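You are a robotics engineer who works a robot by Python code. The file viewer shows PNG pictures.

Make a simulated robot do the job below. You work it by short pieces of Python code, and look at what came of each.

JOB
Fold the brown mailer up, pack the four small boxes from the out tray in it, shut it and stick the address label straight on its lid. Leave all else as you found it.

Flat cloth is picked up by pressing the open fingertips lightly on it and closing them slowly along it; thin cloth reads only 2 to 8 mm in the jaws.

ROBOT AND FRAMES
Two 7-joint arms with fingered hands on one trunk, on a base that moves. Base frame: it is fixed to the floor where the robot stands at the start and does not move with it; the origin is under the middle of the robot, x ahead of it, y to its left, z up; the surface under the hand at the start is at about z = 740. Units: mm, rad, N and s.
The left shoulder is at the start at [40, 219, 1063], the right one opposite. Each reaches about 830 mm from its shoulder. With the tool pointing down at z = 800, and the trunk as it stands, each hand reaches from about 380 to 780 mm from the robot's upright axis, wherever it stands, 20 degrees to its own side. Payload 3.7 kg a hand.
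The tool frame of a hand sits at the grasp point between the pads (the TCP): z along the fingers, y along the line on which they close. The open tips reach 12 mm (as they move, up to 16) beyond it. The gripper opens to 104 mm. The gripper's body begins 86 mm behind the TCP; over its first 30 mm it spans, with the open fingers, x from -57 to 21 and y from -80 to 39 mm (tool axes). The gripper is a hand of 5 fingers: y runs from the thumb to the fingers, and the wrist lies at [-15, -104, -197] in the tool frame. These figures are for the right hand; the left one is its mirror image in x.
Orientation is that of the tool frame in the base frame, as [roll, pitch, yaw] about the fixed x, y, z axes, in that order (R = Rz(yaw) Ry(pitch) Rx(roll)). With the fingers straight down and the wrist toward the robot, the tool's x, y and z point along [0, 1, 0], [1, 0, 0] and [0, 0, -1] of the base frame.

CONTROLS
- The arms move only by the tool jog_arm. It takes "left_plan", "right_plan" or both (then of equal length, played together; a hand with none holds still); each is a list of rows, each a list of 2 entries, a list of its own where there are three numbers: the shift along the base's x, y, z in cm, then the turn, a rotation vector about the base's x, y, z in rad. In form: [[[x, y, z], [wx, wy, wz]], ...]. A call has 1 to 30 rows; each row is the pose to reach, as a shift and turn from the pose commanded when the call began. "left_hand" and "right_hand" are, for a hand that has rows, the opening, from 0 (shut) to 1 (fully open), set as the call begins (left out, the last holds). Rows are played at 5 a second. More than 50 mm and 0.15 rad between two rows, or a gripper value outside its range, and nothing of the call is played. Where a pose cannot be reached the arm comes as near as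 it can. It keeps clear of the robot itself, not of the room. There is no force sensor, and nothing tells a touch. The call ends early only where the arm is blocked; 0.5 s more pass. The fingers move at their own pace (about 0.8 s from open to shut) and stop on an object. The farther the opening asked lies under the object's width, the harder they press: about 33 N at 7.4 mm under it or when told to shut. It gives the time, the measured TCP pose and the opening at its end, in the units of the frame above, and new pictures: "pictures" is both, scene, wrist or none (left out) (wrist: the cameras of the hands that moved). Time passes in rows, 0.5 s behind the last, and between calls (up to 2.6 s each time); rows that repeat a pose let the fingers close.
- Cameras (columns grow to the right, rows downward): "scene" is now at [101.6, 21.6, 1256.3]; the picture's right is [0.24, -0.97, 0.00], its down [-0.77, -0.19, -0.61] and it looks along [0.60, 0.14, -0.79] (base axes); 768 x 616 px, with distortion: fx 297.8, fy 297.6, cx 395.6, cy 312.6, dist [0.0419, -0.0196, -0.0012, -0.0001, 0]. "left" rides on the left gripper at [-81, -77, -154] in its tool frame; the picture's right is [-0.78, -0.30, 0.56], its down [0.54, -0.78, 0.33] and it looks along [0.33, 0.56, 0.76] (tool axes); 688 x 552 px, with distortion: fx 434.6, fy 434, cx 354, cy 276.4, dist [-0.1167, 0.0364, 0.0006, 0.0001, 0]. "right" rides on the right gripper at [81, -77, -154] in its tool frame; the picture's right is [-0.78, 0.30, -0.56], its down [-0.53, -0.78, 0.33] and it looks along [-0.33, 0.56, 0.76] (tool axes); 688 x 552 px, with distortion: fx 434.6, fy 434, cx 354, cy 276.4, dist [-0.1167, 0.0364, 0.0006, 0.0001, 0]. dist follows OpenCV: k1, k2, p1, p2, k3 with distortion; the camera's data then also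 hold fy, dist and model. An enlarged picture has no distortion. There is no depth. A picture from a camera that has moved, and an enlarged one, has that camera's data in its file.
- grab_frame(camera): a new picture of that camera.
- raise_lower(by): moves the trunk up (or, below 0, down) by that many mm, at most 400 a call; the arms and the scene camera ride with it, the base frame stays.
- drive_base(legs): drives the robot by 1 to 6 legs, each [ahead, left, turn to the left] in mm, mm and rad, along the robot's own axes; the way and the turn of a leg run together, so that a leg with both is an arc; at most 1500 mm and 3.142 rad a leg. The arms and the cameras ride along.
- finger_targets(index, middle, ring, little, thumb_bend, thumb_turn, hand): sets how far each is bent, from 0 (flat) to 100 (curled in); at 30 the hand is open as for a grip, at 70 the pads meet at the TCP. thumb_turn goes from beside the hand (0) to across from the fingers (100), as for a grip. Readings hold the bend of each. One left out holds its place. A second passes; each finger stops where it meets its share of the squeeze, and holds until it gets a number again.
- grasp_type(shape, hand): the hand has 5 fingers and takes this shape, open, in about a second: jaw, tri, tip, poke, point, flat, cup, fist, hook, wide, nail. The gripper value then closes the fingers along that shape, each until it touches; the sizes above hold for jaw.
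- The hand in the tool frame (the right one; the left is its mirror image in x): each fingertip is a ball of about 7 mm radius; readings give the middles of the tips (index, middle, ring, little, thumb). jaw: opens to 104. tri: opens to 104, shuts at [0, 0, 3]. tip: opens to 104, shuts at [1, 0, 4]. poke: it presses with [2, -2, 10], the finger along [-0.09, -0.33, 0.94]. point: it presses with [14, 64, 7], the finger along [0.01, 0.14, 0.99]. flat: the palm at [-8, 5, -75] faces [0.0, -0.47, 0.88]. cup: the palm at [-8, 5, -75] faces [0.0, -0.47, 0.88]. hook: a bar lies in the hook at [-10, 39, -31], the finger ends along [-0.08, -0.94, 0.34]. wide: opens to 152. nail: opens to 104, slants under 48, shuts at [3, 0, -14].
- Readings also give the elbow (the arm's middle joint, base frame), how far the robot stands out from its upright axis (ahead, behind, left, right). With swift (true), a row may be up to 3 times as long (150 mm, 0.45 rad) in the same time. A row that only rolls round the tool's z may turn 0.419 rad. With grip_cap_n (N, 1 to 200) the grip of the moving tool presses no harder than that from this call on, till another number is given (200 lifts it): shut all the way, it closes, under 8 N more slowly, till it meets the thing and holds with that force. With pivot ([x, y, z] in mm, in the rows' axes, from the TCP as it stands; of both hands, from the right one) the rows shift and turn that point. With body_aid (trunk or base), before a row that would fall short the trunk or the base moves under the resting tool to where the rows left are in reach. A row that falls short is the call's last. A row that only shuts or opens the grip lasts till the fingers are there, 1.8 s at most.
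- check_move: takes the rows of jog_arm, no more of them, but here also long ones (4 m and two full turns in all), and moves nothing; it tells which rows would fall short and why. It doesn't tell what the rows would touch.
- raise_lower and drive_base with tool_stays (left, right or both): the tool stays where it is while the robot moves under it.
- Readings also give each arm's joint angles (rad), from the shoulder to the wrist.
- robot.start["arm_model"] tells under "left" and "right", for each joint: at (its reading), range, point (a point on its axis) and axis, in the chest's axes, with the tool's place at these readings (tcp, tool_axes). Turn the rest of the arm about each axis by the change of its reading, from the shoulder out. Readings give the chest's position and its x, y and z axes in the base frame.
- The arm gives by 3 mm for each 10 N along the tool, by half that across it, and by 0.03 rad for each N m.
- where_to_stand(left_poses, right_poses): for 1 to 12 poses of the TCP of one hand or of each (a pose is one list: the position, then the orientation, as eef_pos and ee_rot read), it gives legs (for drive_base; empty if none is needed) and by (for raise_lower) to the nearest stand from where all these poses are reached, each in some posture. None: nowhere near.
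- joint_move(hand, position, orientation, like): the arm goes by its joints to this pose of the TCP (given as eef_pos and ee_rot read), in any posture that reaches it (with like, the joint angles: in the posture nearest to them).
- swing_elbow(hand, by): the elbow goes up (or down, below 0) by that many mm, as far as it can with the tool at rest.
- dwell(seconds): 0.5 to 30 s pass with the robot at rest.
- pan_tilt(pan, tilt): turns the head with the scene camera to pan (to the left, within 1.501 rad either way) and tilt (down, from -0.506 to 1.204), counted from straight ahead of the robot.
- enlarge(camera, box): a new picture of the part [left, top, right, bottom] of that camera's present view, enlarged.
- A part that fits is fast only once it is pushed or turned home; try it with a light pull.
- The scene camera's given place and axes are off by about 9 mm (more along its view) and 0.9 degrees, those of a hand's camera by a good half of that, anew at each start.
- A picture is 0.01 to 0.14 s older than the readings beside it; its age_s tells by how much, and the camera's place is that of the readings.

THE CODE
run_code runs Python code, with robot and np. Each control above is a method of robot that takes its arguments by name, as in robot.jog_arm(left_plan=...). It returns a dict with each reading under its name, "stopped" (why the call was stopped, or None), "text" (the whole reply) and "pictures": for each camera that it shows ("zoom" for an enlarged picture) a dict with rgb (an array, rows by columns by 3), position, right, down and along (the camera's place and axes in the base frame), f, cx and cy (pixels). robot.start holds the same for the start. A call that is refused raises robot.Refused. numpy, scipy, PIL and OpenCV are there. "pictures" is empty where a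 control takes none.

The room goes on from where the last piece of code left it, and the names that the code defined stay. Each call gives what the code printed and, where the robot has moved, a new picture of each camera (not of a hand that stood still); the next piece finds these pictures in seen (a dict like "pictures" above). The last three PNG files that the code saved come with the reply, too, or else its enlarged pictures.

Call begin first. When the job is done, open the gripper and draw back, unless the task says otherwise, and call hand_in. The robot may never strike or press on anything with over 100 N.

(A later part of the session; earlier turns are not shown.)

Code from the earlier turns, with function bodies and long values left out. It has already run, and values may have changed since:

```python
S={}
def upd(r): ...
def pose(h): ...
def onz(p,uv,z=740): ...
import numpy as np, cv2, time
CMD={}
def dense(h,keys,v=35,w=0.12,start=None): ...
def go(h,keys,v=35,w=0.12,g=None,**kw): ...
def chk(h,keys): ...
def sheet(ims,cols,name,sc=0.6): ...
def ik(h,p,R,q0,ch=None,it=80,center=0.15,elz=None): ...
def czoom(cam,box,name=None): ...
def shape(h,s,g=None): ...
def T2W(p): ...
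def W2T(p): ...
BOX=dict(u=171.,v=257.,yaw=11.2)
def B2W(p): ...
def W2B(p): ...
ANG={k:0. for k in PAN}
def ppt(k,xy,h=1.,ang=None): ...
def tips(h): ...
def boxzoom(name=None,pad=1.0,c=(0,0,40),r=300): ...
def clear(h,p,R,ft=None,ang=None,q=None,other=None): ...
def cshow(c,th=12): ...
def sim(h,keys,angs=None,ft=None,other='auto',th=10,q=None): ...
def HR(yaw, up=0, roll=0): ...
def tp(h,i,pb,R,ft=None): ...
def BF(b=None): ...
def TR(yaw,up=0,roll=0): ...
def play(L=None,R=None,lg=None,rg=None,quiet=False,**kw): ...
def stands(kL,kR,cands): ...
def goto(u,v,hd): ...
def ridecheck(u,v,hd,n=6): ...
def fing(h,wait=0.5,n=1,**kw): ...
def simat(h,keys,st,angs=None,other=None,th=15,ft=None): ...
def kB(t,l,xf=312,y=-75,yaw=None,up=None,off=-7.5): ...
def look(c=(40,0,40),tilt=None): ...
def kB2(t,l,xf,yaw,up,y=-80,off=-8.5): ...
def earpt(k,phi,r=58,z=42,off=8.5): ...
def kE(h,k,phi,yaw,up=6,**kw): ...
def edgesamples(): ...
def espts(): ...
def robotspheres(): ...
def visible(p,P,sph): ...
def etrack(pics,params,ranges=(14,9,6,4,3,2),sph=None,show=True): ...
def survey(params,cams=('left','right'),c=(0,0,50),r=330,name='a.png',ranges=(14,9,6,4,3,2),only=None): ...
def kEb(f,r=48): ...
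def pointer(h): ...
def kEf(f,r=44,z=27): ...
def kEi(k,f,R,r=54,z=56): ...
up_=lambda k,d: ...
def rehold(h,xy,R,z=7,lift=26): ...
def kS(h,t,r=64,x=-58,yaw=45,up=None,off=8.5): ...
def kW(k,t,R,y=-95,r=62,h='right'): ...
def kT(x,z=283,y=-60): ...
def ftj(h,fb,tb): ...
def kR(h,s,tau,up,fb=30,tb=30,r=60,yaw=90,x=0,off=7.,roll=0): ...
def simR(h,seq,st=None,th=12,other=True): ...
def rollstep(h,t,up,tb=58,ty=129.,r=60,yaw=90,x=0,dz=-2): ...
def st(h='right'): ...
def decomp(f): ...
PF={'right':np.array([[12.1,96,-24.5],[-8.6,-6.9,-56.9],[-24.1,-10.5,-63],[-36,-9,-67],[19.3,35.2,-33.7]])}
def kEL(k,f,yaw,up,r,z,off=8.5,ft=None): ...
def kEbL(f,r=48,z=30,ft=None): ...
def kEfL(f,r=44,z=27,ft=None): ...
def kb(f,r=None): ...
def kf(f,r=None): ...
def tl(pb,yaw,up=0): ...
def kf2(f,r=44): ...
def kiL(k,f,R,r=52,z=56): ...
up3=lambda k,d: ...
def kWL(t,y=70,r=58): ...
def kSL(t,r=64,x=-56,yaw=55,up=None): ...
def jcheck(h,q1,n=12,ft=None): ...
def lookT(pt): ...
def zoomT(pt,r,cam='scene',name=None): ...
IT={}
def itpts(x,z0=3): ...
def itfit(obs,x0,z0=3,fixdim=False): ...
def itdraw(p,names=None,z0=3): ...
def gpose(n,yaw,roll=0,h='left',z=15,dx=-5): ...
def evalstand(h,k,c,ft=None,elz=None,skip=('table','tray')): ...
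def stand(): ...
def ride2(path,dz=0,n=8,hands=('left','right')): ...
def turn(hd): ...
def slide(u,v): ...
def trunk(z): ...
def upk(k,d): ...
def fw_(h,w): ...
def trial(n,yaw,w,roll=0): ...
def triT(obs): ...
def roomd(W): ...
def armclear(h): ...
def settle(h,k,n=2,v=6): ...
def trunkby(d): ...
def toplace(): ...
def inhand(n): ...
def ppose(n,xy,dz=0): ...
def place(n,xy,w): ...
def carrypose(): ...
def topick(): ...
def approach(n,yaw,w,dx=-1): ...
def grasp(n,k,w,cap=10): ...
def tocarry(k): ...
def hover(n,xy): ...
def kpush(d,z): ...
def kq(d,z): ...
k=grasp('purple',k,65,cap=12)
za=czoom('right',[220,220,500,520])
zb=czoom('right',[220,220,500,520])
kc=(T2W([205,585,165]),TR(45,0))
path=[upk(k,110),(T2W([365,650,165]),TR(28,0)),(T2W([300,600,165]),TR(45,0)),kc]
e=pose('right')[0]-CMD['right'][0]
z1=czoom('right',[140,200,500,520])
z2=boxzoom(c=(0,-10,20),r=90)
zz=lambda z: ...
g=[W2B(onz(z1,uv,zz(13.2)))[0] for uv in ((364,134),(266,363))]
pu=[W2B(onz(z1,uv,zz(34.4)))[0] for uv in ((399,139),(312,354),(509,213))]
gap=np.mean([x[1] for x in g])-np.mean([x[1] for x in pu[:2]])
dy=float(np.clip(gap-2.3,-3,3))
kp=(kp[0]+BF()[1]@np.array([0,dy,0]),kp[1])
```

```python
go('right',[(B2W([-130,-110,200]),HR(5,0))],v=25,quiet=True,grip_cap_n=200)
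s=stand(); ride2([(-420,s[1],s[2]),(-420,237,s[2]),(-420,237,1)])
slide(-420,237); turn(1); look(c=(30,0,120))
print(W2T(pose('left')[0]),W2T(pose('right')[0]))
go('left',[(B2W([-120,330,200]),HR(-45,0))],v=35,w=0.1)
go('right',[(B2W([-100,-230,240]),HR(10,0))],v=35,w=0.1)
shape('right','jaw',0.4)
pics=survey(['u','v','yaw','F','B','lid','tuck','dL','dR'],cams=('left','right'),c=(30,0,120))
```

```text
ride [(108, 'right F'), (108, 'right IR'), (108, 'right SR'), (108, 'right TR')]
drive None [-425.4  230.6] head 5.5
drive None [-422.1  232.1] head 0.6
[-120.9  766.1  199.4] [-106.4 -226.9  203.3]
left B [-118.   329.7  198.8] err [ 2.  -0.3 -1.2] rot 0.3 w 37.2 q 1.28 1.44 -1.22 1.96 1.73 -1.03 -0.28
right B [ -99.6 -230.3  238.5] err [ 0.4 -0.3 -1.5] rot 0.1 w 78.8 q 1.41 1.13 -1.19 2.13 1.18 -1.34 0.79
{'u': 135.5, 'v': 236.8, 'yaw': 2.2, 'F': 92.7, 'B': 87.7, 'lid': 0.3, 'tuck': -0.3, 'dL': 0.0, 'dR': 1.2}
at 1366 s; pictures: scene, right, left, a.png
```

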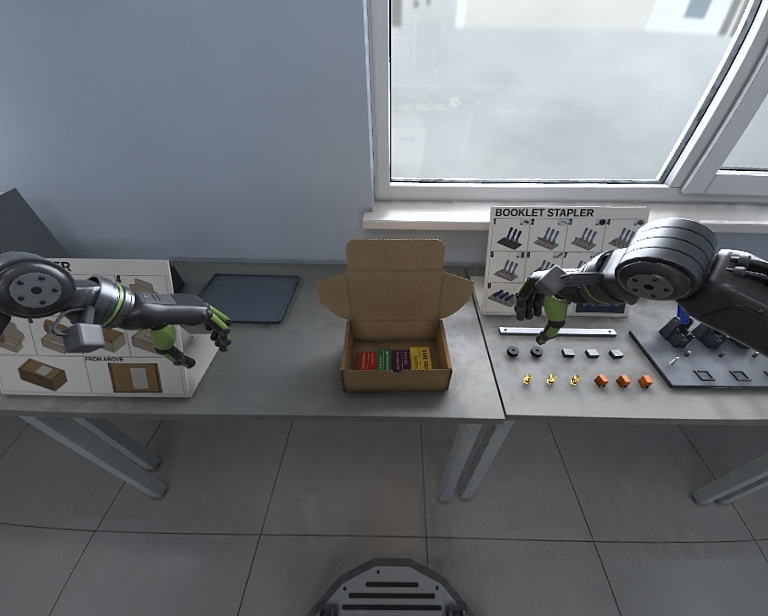

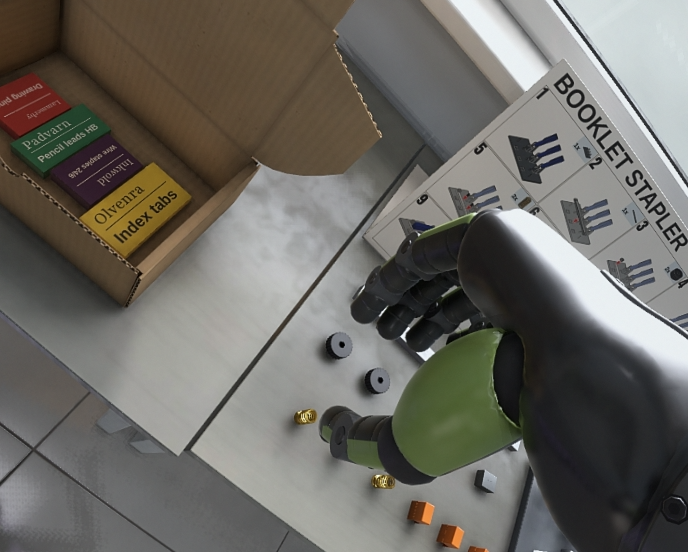

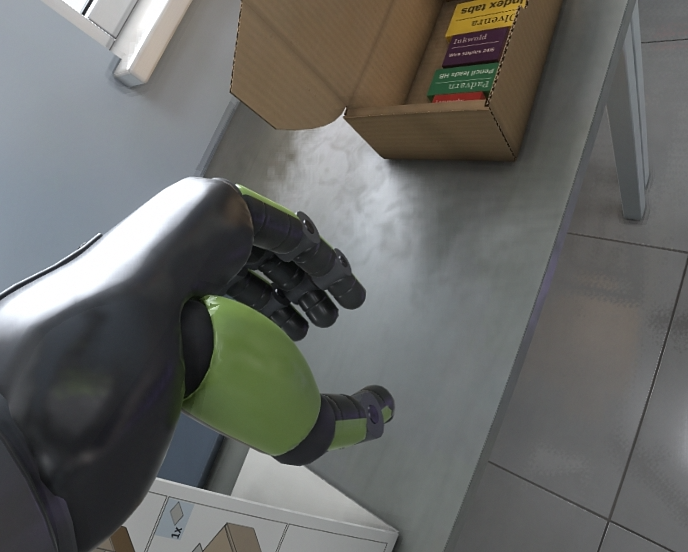

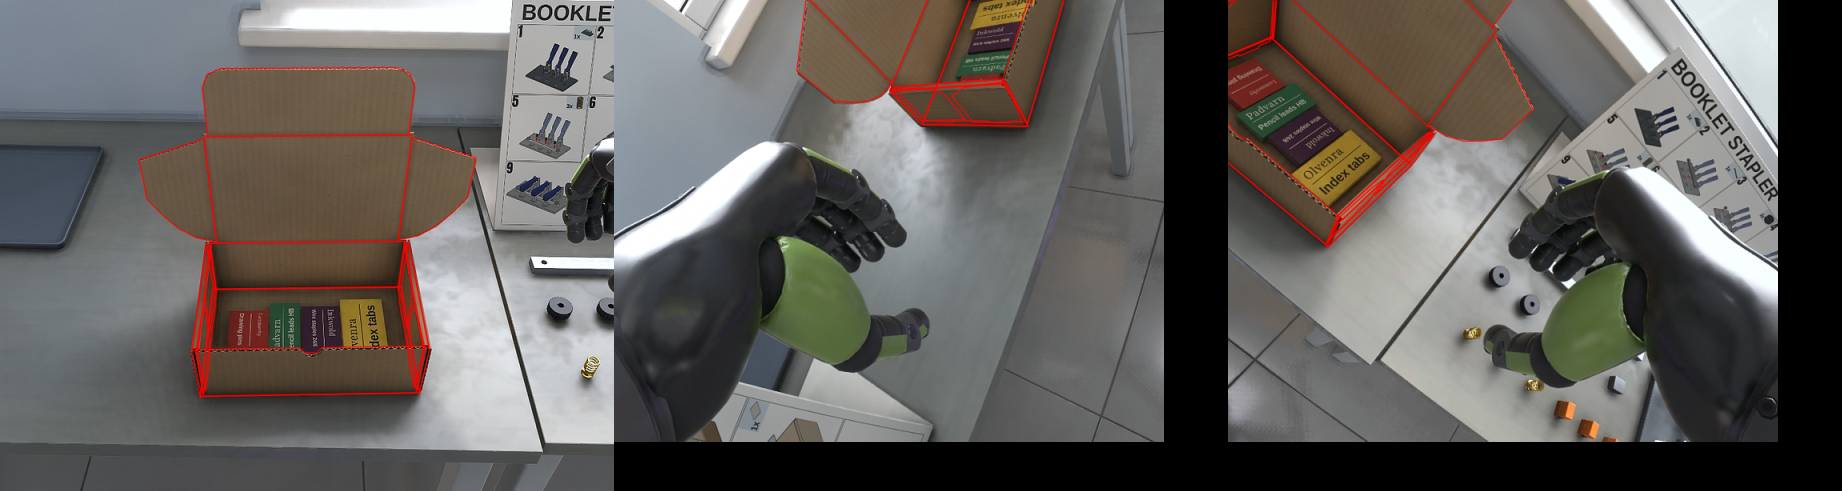

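```python
src='''
def kTk(phi,l,lag=0,r=48,y=-15,dr=0):
    a=dict(ANG,lid=l,tuck=phi); pb=ppt('tuck',(301+r+dr,y),1,a)[0]
    return (B2W(pb),HR(0,ANG['B']-90+l+phi-lag))
def tsim(h,keys,angs,ft,th=10,other='auto',q=None):
    q=np.array(S[h+'_joint angles'] if q is None else q); cur=CMD[h]; h2='left' if h=='right' else 'right'
    if other=='auto': other=CMD[h2]
    for i,k in enumerate(keys):
        for w in dense(h,[k],30,0.12,start=cur): q,e,m,pts=ik(h,w[0],w[1],q,it=6)
        cur=k; a=dict(ANG); a.update(angs[i] if angs else {})
        print(i,'e%.0f m%.2f'%(e,m),' '.join('%.1f'%x for x in q),'|',cshow(clear(h,k[0],k[1],ft,a,q,other),th))
    return q
'''
exec(src); open('lib11.py','w').write(src)
seqT=[(0,0,0),(30,0,0),(60,-6,3),(85,-12,6),(108,-18,10)]
kh=(B2W([-25,114.5,42]),HR(-90,0))
keys=[kTk(0,0,dr=60)]+[kTk(*a) for a in seqT]
tsim('right',keys,[{}]+[dict(tuck=a[0],lid=a[1]) for a in seqT],ftj('right',69,69),other=kh)
print(chk('right',dense('right',[(B2W([20,-120,345]),HR(5,0))]+keys,v=45,w=0.14)).split('\n')[0][:300])
tsim('left',[upk(kh,75),kh],None,ftj('left',55,55))
```

```text
0 e0 m0.48 1.7 0.1 -1.3 0.9 1.1 -1.5 0.8 | 
1 e0 m0.53 1.6 0.1 -1.3 1.0 1.0 -1.4 0.9 | tuck:-1(index)
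2 e0 m0.65 1.5 0.4 -1.5 1.7 0.4 -1.4 1.4 | tuck:-1(index)
3 e0 m0.63 1.4 0.4 -1.6 1.8 -0.1 -1.4 1.6 | tuck:-1(index)
4 e0 m0.60 1.3 0.4 -1.7 1.7 -0.5 -1.4 1.8 | tuck:-1(index)
5 e0 m0.56 1.2 0.3 -1.8 1.5 -0.8 -1.5 2.0 | tuck:-2(index)
every row is in reach
0 e0 m0.81 1.3 0.6 -1.3 1.3 1.8 -1.2 -1.0 | 
1 e0 m0.90 1.2 0.6 -1.3 1.2 1.8 -1.1 -1.1 |
at 1366 s; pictures: scene
```

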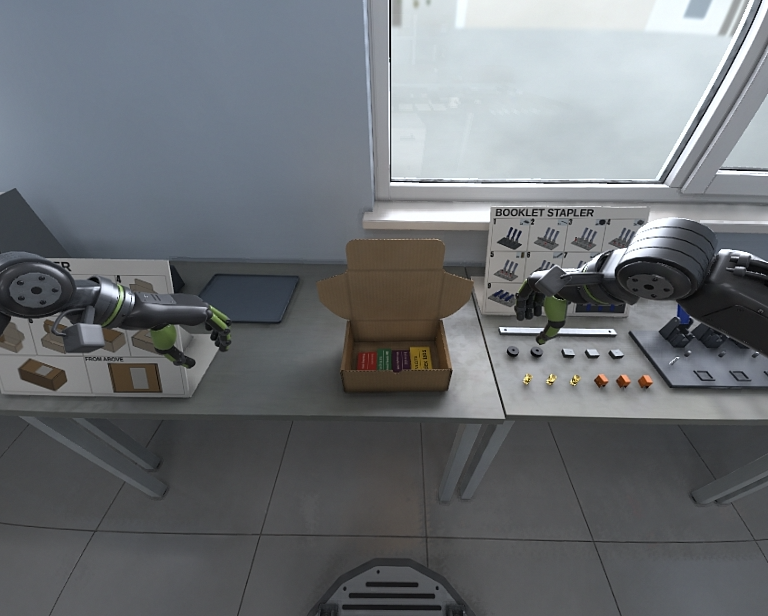

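```python
go('left',[(B2W([-45,170,150]),HR(-80,0)),upk(kh,75),kh],v=20,w=0.1,quiet=True)
play(L=[CMD['left']]*9,lg=0.0,grip_cap_n=10,quiet=True); st('left')
go('right',[(B2W([-20,-150,340]),HR(5,0)),kTk(0,0,dr=62)],v=25,w=0.1)
pics=survey(['u','v','yaw','roll','B','lid'],cams=('left','right'),c=(30,0,120))
```

```text
[70.0, 70.0, 70.0, 71.0, 66.0, 100.0] w 4.1 [[-30.1, 105.1, 39.3], [-13.9, 104.8, 39.9], [2.9, 106.7, 43.1], [-24.9, 125.3, 40.6]] tcp [-25.3 112.4  43.7]
right B [ 90.7 -13.9 334.6] err [ 1.6  1.1 -1.1] rot 0.2 w 42.0 q 1.74 0.09 -1.29 0.94 1.09 -1.47 0.77
{'u': 138.8, 'v': 241.1, 'yaw': 4.1, 'roll': 0.6, 'B': 88.9, 'lid': -0.7}
at 1377 s; pictures: scene, right, left, a.png
```

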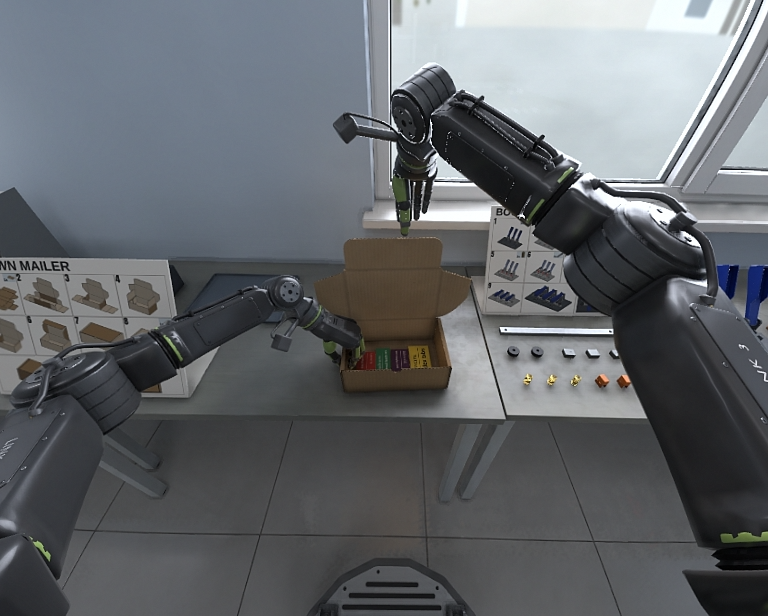

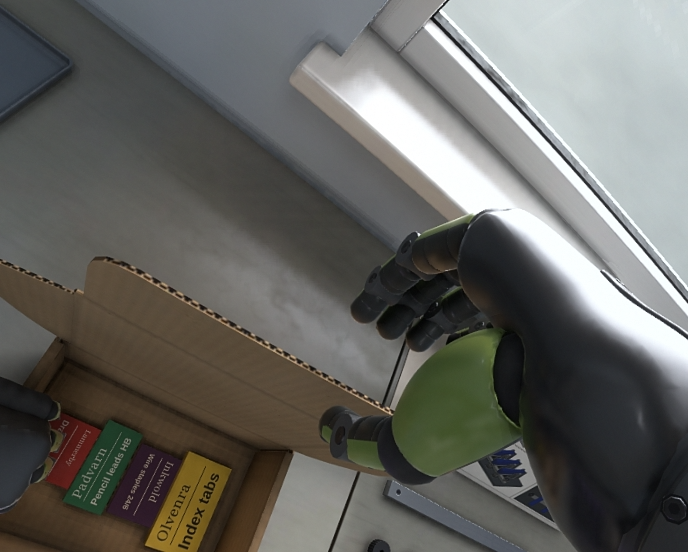

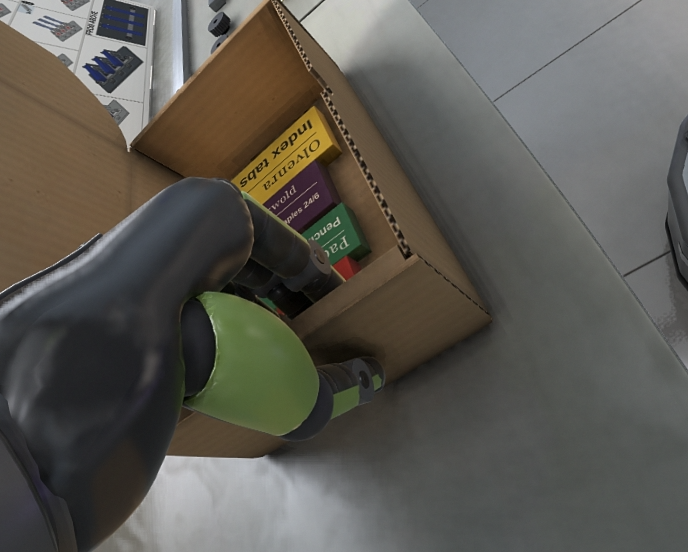

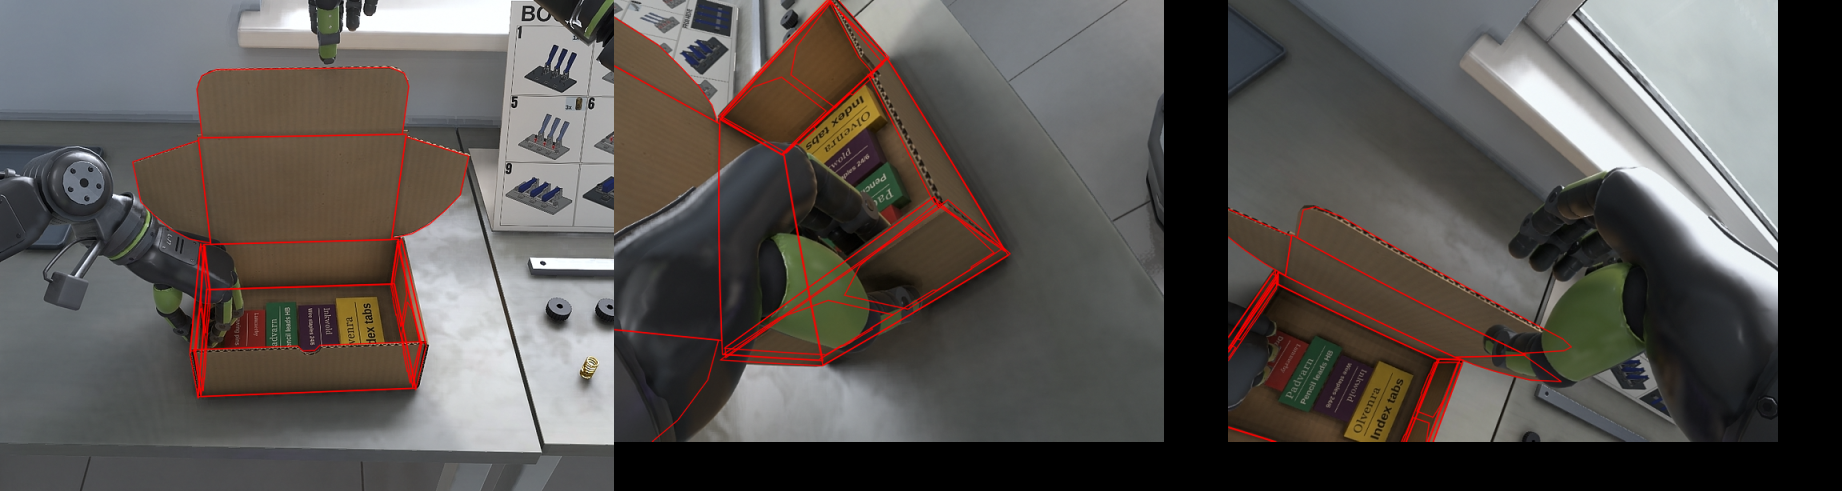

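```python
BOX['roll']=0
go('right',[kTk(0,0,dr=40),kTk(0,0)],v=12,quiet=True)
play(R=[CMD['right']]*9,rg=0.0,grip_cap_n=18,quiet=True); st('right')
go('right',[kTk(f,l,lag) for f,l,lag in ((8,2,-4),(16,2,-5),(25,1,-3),(35,0,0))],v=4,w=0.04)
ANG.update(tuck=33,lid=0)
pics=survey(['u','v','yaw','B','lid','tuck'],cams=('left','right'),c=(30,0,130)); st('right')
```

```text
[71.0, 70.0, 71.0, 71.0, 70.0, 100.0] w 0.1 [[88.6, -9.8, 268.3], [88.2, -25.9, 267.5], [88.3, -42.6, 271.2], [75.3, -15.9, 268.2]] tcp [ 82.1 -15.2 271.3]
right B [ 53.4 -13.9 269.5] err [-0.   1.1  3.7] rot 0.8 w 0.1 q 1.51 0.39 -1.53 1.76 0.30 -1.32 1.45
{'u': 136.8, 'v': 240.6, 'yaw': 3.2, 'B': 89.4, 'lid': 2.8, 'tuck': 16.6}
[70.0, 70.0, 70.0, 70.0, 70.0, 100.0] w 0.1 [[63.3, -6.2, 269.4], [62.6, -23.4, 268.2], [61.4, -39.9, 272.9], [51.8, -13.4, 263.1]] tcp [ 55.6 -12.6 269.5]
at 1386 s; pictures: scene, right, a.png
```

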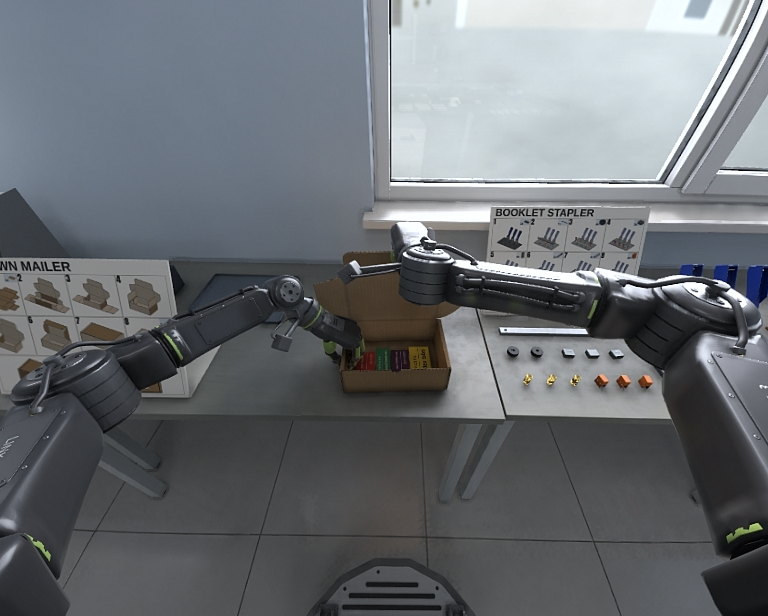

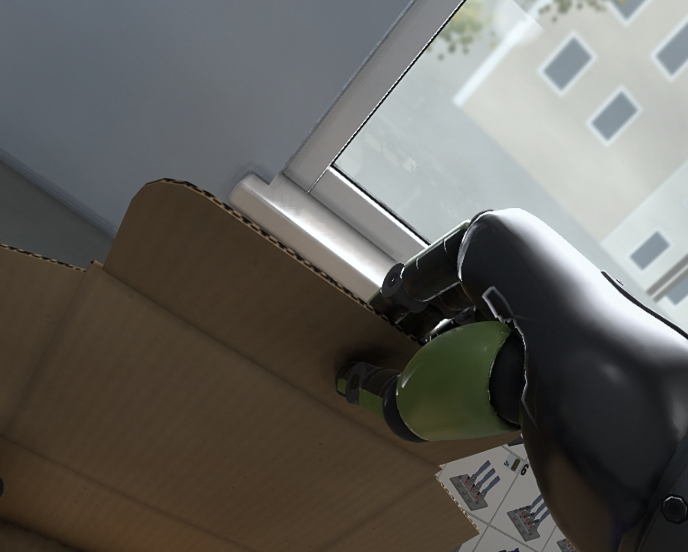

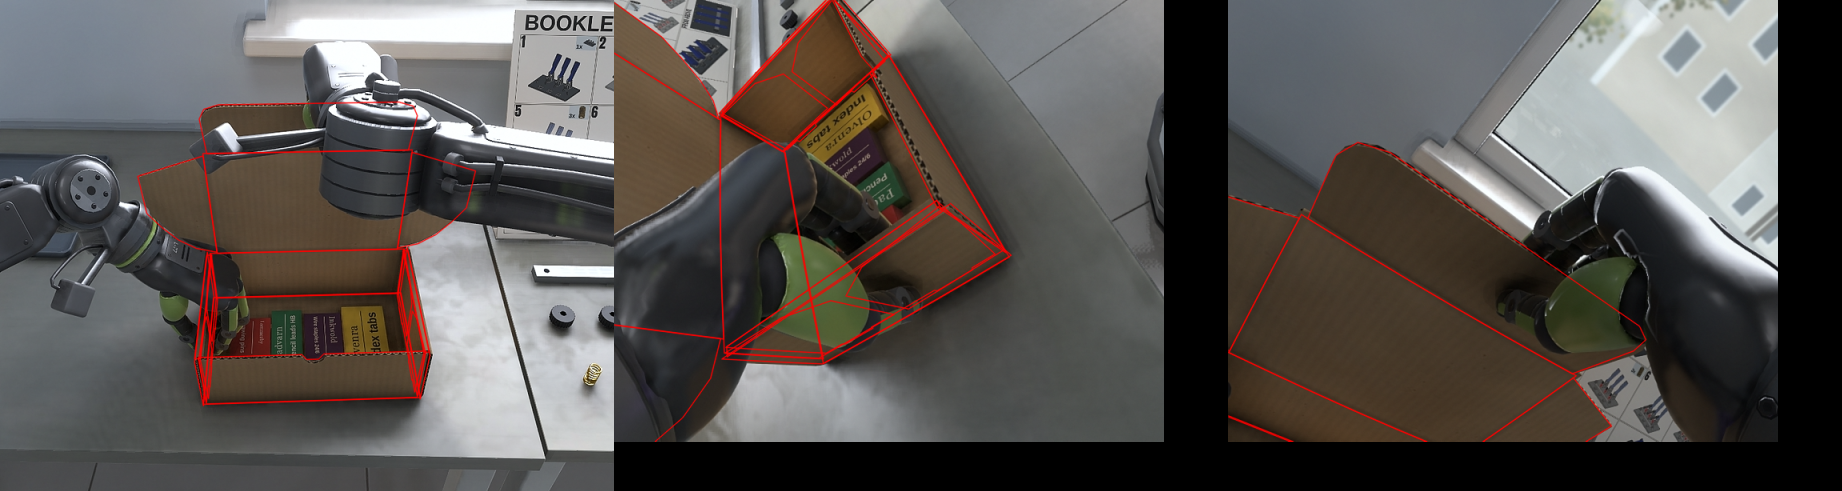

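```python
ANG['B']=88.5
go('right',[kTk(f,l,lag,r=44) for f,l,lag in ((40,0,-2),(50,-2,0),(60,-5,2),(70,-7,3))],v=4,w=0.04)
ANG.update(tuck=65,lid=-6)
pics=survey(['u','v','yaw','B','lid','tuck'],cams=('left','right'),c=(30,0,130)); st('right')
```

```text
right B [ 60.  -13.3 248.1] err [-1.1  1.7  2.7] rot 0.5 w 0.1 q 1.33 0.39 -1.68 1.76 -0.40 -1.38 1.74
{'u': 137.0, 'v': 241.1, 'yaw': 3.1, 'B': 85.1, 'lid': -1.3, 'tuck': 66.5}
[70.0, 70.0, 71.0, 72.0, 70.0, 100.0] w 0.1 [[67.0, -7.4, 251.3], [65.4, -24.7, 251.9], [63.2, -41.0, 253.2], [59.1, -14.2, 240.6]] tcp [ 59.8 -13.6 248.1]
at 1389 s; pictures: scene, right, a.png
```

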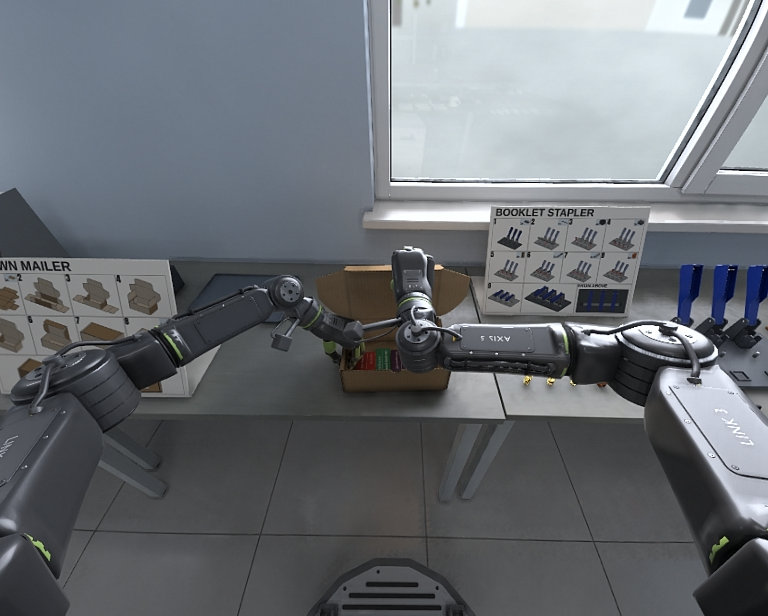

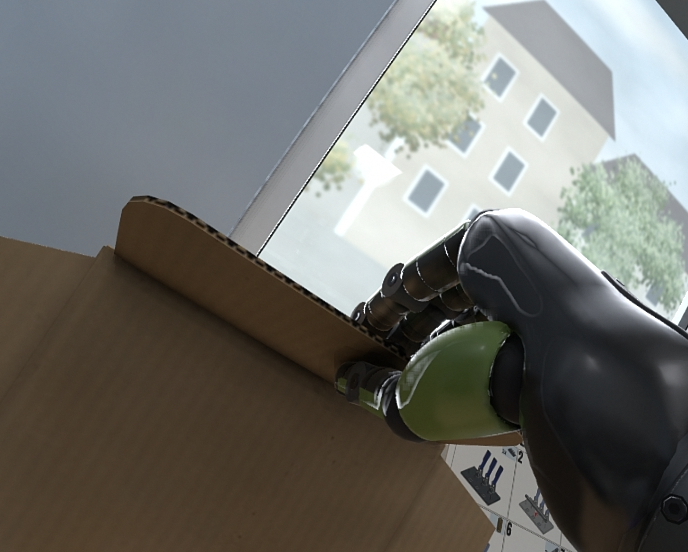

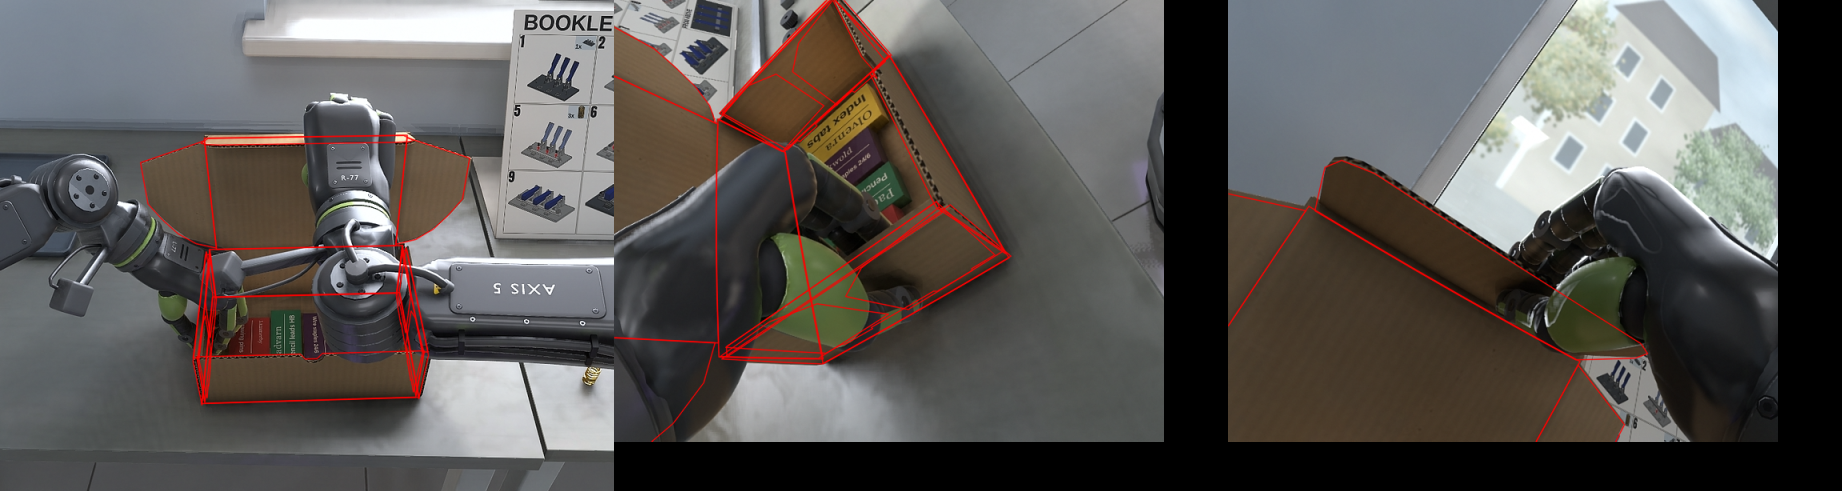

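```python
go('right',[kTk(f,l,lag,r=44) for f,l,lag in ((78,-2,3),(90,-3,6),(101,-4,9))],v=4,w=0.04)
ANG.update(tuck=98,lid=-4)
pics=survey(['u','v','yaw','B','lid','tuck'],cams=('left','right'),c=(30,0,130),name='b.png'); st('right')
go('right',[kTk(f,l,lag,r=44) for f,l,lag in ((90,-1,5),(80,1,2),(72,2,0))],v=4,w=0.05,quiet=True)
play(R=[CMD['right']]*6,rg=0.4,grip_cap_n=200,quiet=True)
go('right',[kTk(72,2,0,r=44,dr=62)],v=10,quiet=True)
ANG.update(tuck=70,lid=1)
pics=survey(['u','v','yaw','B','lid','tuck'],cams=('left','right'),c=(30,0,130))
```

```text
right B [ 60.3 -12.9 225.1] err [-1.1  2.1  2.8] rot 0.5 w 0.1 q 1.19 0.28 -1.85 1.47 -0.96 -1.53 2.06
{'u': 137.2, 'v': 240.6, 'yaw': 3.0, 'B': 84.3, 'lid': -2.2, 'tuck': 99.7}
[70.0, 70.0, 71.0, 71.0, 70.0, 100.0] w 0.1 [[64.6, -4.8, 230.6], [63.9, -21.9, 231.0], [61.4, -40.0, 230.3], [62.5, -13.0, 218.0]] tcp [ 60.1 -12.4 225.1]
{'u': 137.9, 'v': 240.3, 'yaw': 3.4, 'B': 84.5, 'lid': 1.5, 'tuck': 63.4}
at 1398 s; pictures: scene, right, b.png, a.png
```

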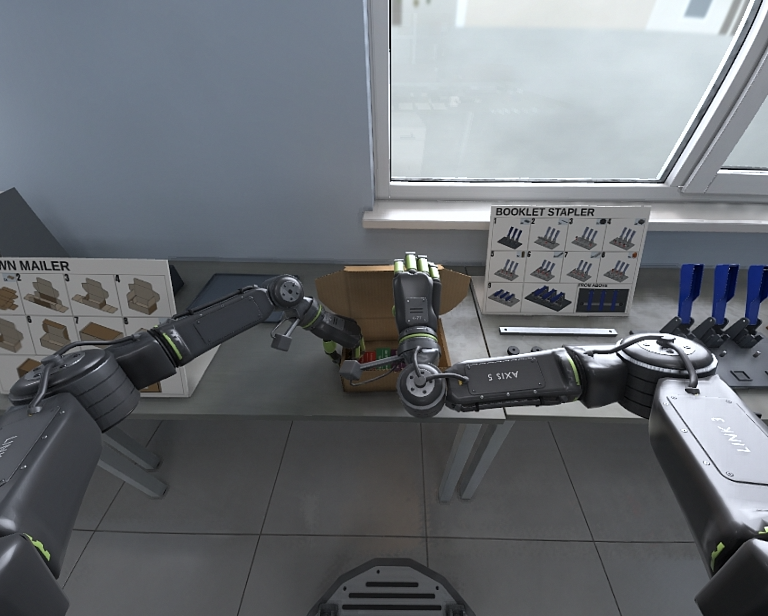

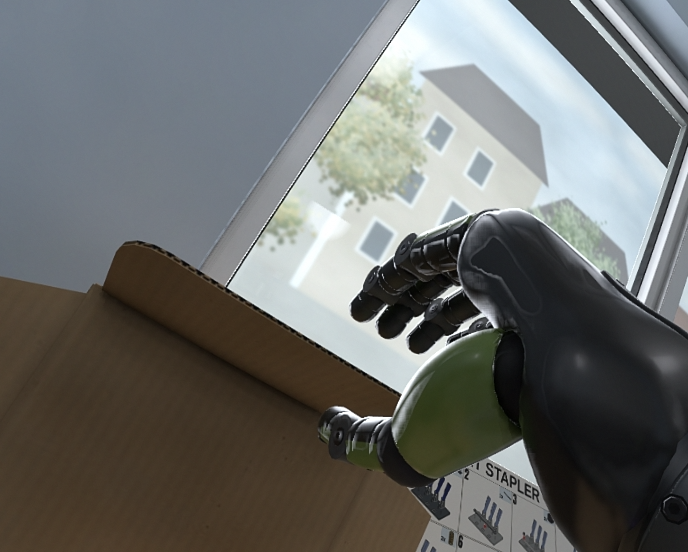

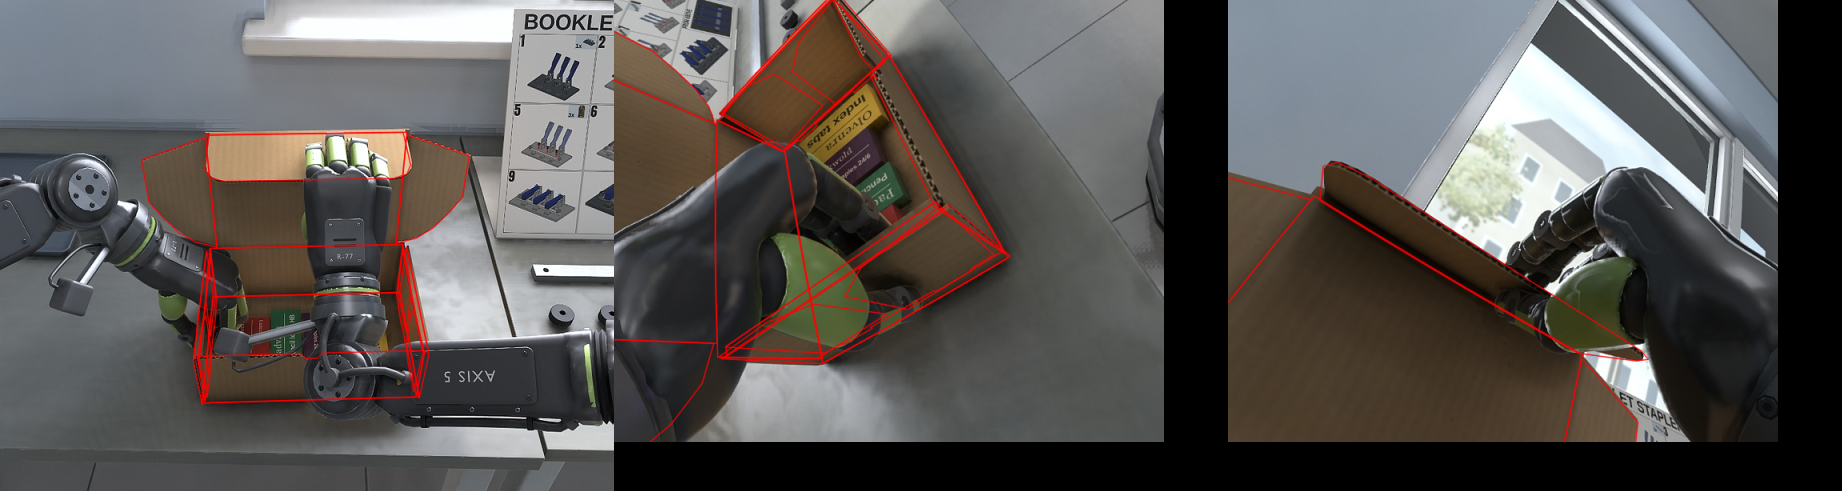

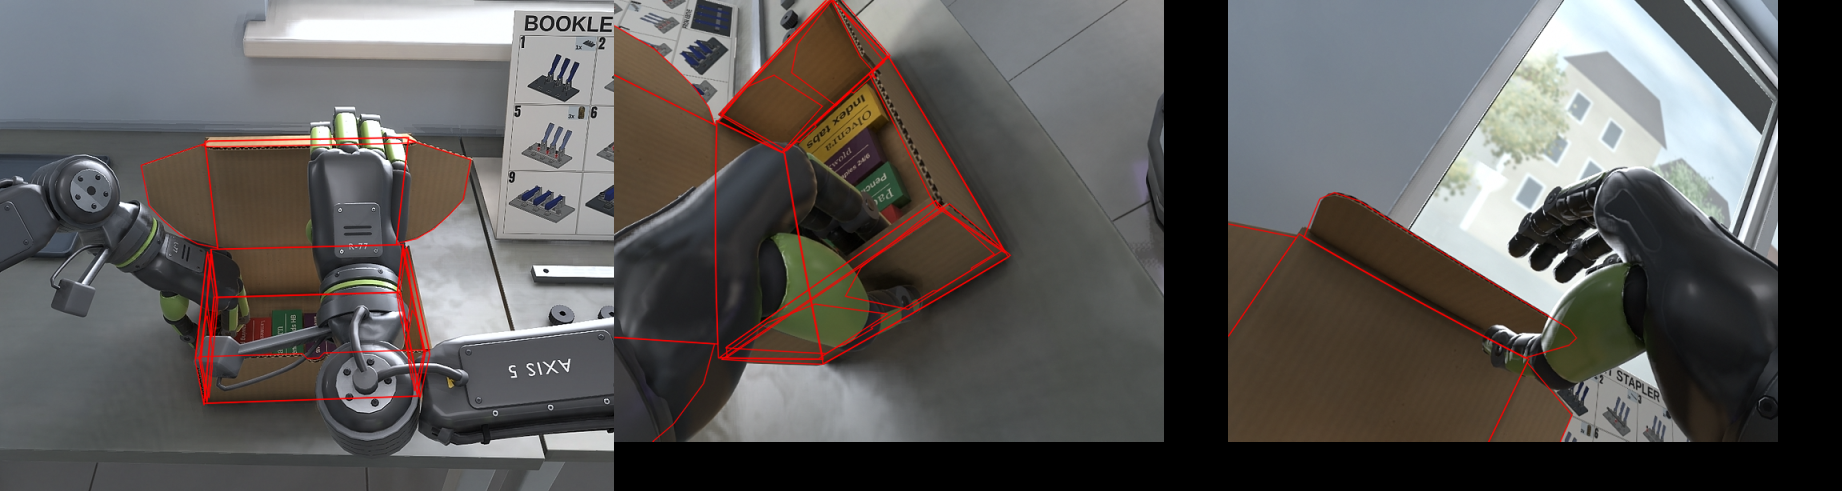

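```python
src='''
def dpt(k,f,r=48,hh=60,off=7.5,lid=None):
    sg=1 if k=='dL' else -1; a=dict(ANG); a[k]=f
    if lid is not None: a['lid']=lid
    return ppt(k,(154+hh,sg*(106+r)),-off,a)[0]
def kD(h,f,lid=None,r=48,hh=60,up=3):
    sg=1 if h=='left' else -1
    return tp(h,0,dpt('dL' if sg>0 else 'dR',f,r,hh,lid=lid),HR(-sg*np.interp(f,[0,60,135],[95,88,62]),up),PF[h])
'''
exec(src); open('lib11.py','a').write(src)
RH0=HR(0,0)
hk=[(B2W([-90,-10,190]),HR(0,25)),(B2W([-40,20,108]),RH0),(B2W([-1,20,104]),RH0),(B2W([-1,20,26]),RH0)]
tsim('right',hk,None,fw_('right',92),th=12)
fs=(-12,0,30,60,90,125)
keys=[upk((kD('left',-12)[0]+BF()[1]@np.array([-10,60,0]),kD('left',-12)[1]),20)]+[kD('left',f) for f in fs]
tsim('left',keys,[{}]+[{'dL':max(f,0)} for f in fs],PF['left'],th=12,other=(hk[-1][0],RH0,fw_('right',92)))
```

```text
0 e0 m0.26 1.2 0.4 -1.5 2.2 0.2 -1.8 1.5 | 
1 e0 m0.49 1.2 0.3 -1.4 1.7 0.6 -1.5 1.3 | other:40(index/ring)
2 e0 m0.59 1.2 0.2 -1.4 1.5 0.6 -1.4 1.2 | 
3 e0 m0.60 1.1 0.2 -1.4 1.4 0.5 -1.3 1.2 | F:6(thumb) B:10(middle) base:12(middle) other:32(thumb/middle)
0 e70 m0.32 1.4 0.5 -1.2 0.4 2.0 -1.6 -1.7 | cardL:30(cam)
1 e70 m0.32 1.4 0.4 -1.2 0.4 2.0 -1.6 -1.7 | dL:9(index)
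2 e60 m0.32 1.4 0.4 -1.2 0.4 2.0 -1.5 -1.7 | dL:-1(index)
3 e21 m0.32 1.4 0.4 -1.2 0.4 2.0 -1.5 -1.7 | dL:-1(index)
4 e0 m0.58 1.3 0.5 -1.2 0.6 2.0 -1.4 -1.5 | dL:-1(index)
5 e0 m0.83 1.3 0.7 -1.3 1.1 1.9 -1.2 -1.1 | dL:-1(index)
6 e0 m1.05 1.3 0.8 -1.3 1.4 1.8 -1.0 -0.7 | dL:-1(index)
at 1398 s; pictures: none, as the robot has not moved
```

```python
play(L=[CMD['left']]*5,lg=0.35,grip_cap_n=200,quiet=True)
p,R=CMD['left']; go('left',[(p+[0,0,75],R),(B2W([-70,270,170]),HR(-70,0))],v=22,quiet=True)
go('right',[(B2W([-110,-20,230]),HR(0,30))],v=25,w=0.1)
s=stand(); ride2([(-318,240,s[2])])
slide(-318,240); look(c=(30,0,100)); pointer('left')
survey(['u','v','yaw','F','B','lid','tuck'],cams=('left','right'),c=(30,0,120),name=None)
RH0=HR(0,0)
hk=[(B2W([-30,20,130]),HR(0,5)),(B2W([-1,20,104]),RH0),(B2W([1,20,26]),RH0)]
tsim('right',hk,None,fw_('right',90),th=12)
keys=[upk((kD('left',-12)[0]+BF()[1]@np.array([-10,45,0]),kD('left',-12)[1]),30)]+[kD('left',f) for f in fs]
tsim('left',keys,[{}]+[{'dL':max(f,0)} for f in fs],PF['left'],th=12,other=(hk[-1][0],RH0,fw_('right',92)))
```

```text
right B [-109.1  -19.9  227.8] err [ 0.9  0.1 -2.2] rot 0.2 w 40.7 q 1.27 0.42 -1.44 2.32 0.17 -1.86 1.49
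ride [(-7, 'right tuck'), (53, 'left dL'), (63, 'right lid'), (85, 'right dR')]
drive None [-316.8  242.9] head 0.5
[0.0, 100.0, 100.0, 100.0, 100.0, 85.0] [-12.1, 95.7, -24.6]
{'u': 139.1, 'v': 240.6, 'yaw': 3.6, 'F': 91.2, 'B': 83.9, 'lid': -0.7, 'tuck': 65.2}
0 e0 m0.21 1.1 0.3 -1.4 2.1 0.5 -1.8 1.5 | 
1 e0 m0.33 1.1 0.3 -1.4 1.9 0.5 -1.7 1.4 | 
2 e0 m0.49 1.0 0.3 -1.5 1.8 0.4 -1.5 1.4 | F:9(thumb) B:9(middle) base:12(middle)
0 e0 m0.47 1.3 0.7 -1.2 0.8 2.0 -1.5 -1.5 | dL:11(index) cardL:28(fore)
1 e0 m0.55 1.3 0.6 -1.3 0.8 2.0 -1.5 -1.5 | dL:9(index) cardL:36(fore)
2 e0 m0.57 1.3 0.7 -1.3 0.9 2.0 -1.4 -1.5 | dL:-1(index) cardL:34(fore)
3 e0 m0.68 1.2 0.8 -1.2 1.2 2.0 -1.3 -1.3 | dL:-1(index) cardL:33(fore)
4 e0 m0.78 1.2 0.9 -1.3 1.4 2.0 -1.2 -1.1 | dL:-1(index)
5 e0 m0.86 1.2 1.0 -1.3 1.7 1.9 -1.0 -0.8 | dL:-1(index)
6 e0 m0.66 1.2 1.0 -1.4 1.9 1.6 -0.9 -0.4 | dL:-1(index)
at 1416 s; pictures: scene, right, left, 1724_zoom.png
```

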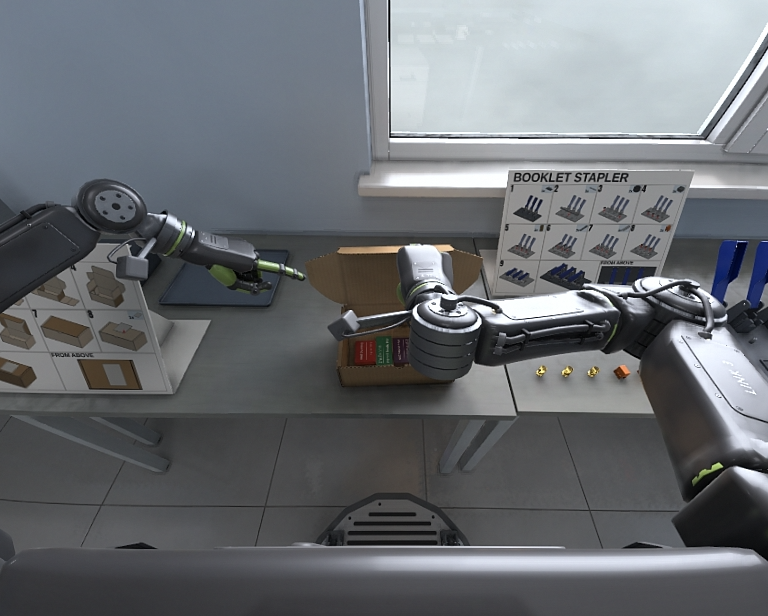

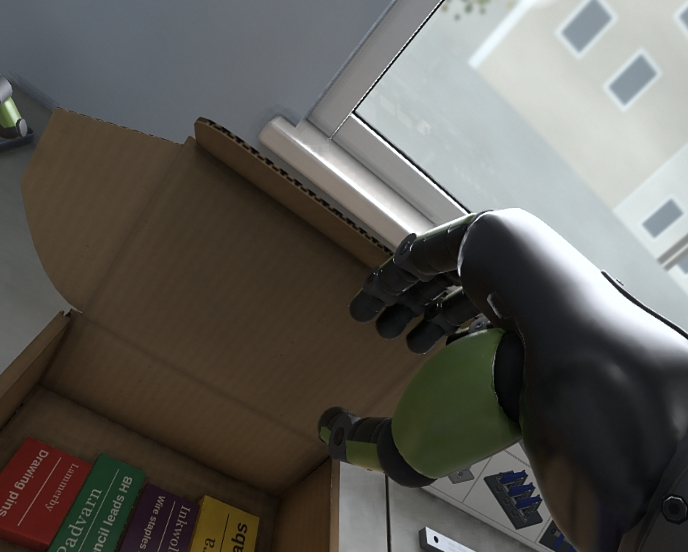

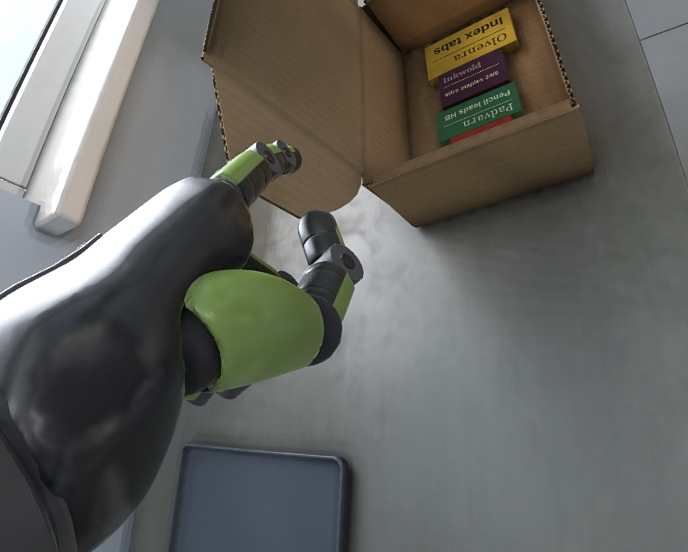

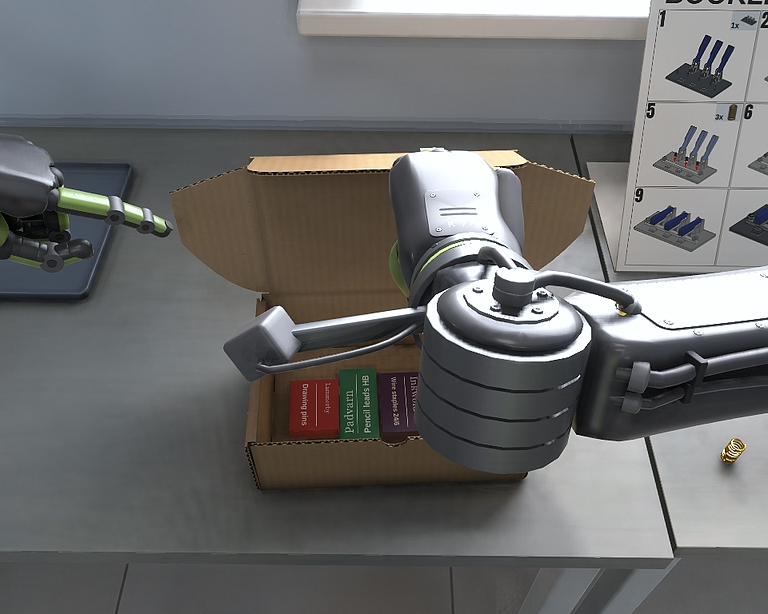

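```python
p,R=CMD['right']; A=BF()[1]
go('right',[(p+A@np.array([-22,0,-5.]),R),(B2W([-32,10,170]),HR(0,15))]+hk[:2],v=18,w=0.08,quiet=True)
go('right',[hk[2]],v=14,g=90/104,quiet=True)
print(W2B(tips('right')).round(1).tolist())
go('right',[(B2W([1,20,7.5]),RH0)],v=3)
keys=[upk((kD('left',-12)[0]+BF()[1]@np.array([-10,45,0]),kD('left',-12)[1]),30),kD('left',-12)]
path=[(keys[0][0]+A@np.array([-70,0,20.]),HR(-82,0))]+keys
tsim('left',path,None,None)
go('left',path,v=18,w=0.08); print(armclear('left'))
pics=survey(['u','v','yaw','B','lid','tuck','dL'],cams=('left','right'),c=(30,0,120))
```

```text
[[53.0, 25.7, 21.3], [52.6, 9.6, 21.3], [52.9, -8.3, 24.1], [50.6, -21.5, 40.5], [-52.2, 20.2, 22.2]]
right B [ 1.5 20.2 14.8] err [0.5 0.2 7.3] rot 1.0 w 88.8 q 0.98 0.30 -1.47 1.79 0.35 -1.49 1.41
0 e0 m0.72 1.3 1.0 -1.2 1.5 2.0 -1.3 -1.1 | 
1 e0 m0.46 1.3 0.7 -1.2 0.8 2.0 -1.5 -1.5 | cardL:28(fore)
2 e0 m0.55 1.3 0.6 -1.3 0.8 2.0 -1.5 -1.5 | dL:9(index) cardL:37(fore)
left B [128.7 242.6 106.1] err [-1.1 -1.8 -0.4] rot 0.3 w 46.8 q 1.29 0.63 -1.24 0.83 1.99 -1.45 -1.48
dL:8(index) cardL:37(fore)
{'u': 139.2, 'v': 240.2, 'yaw': 3.1, 'B': 84.3, 'lid': -1.7, 'tuck': 66.8, 'dL': 2.8}
at 1425 s; pictures: scene, right, left, a.png
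```

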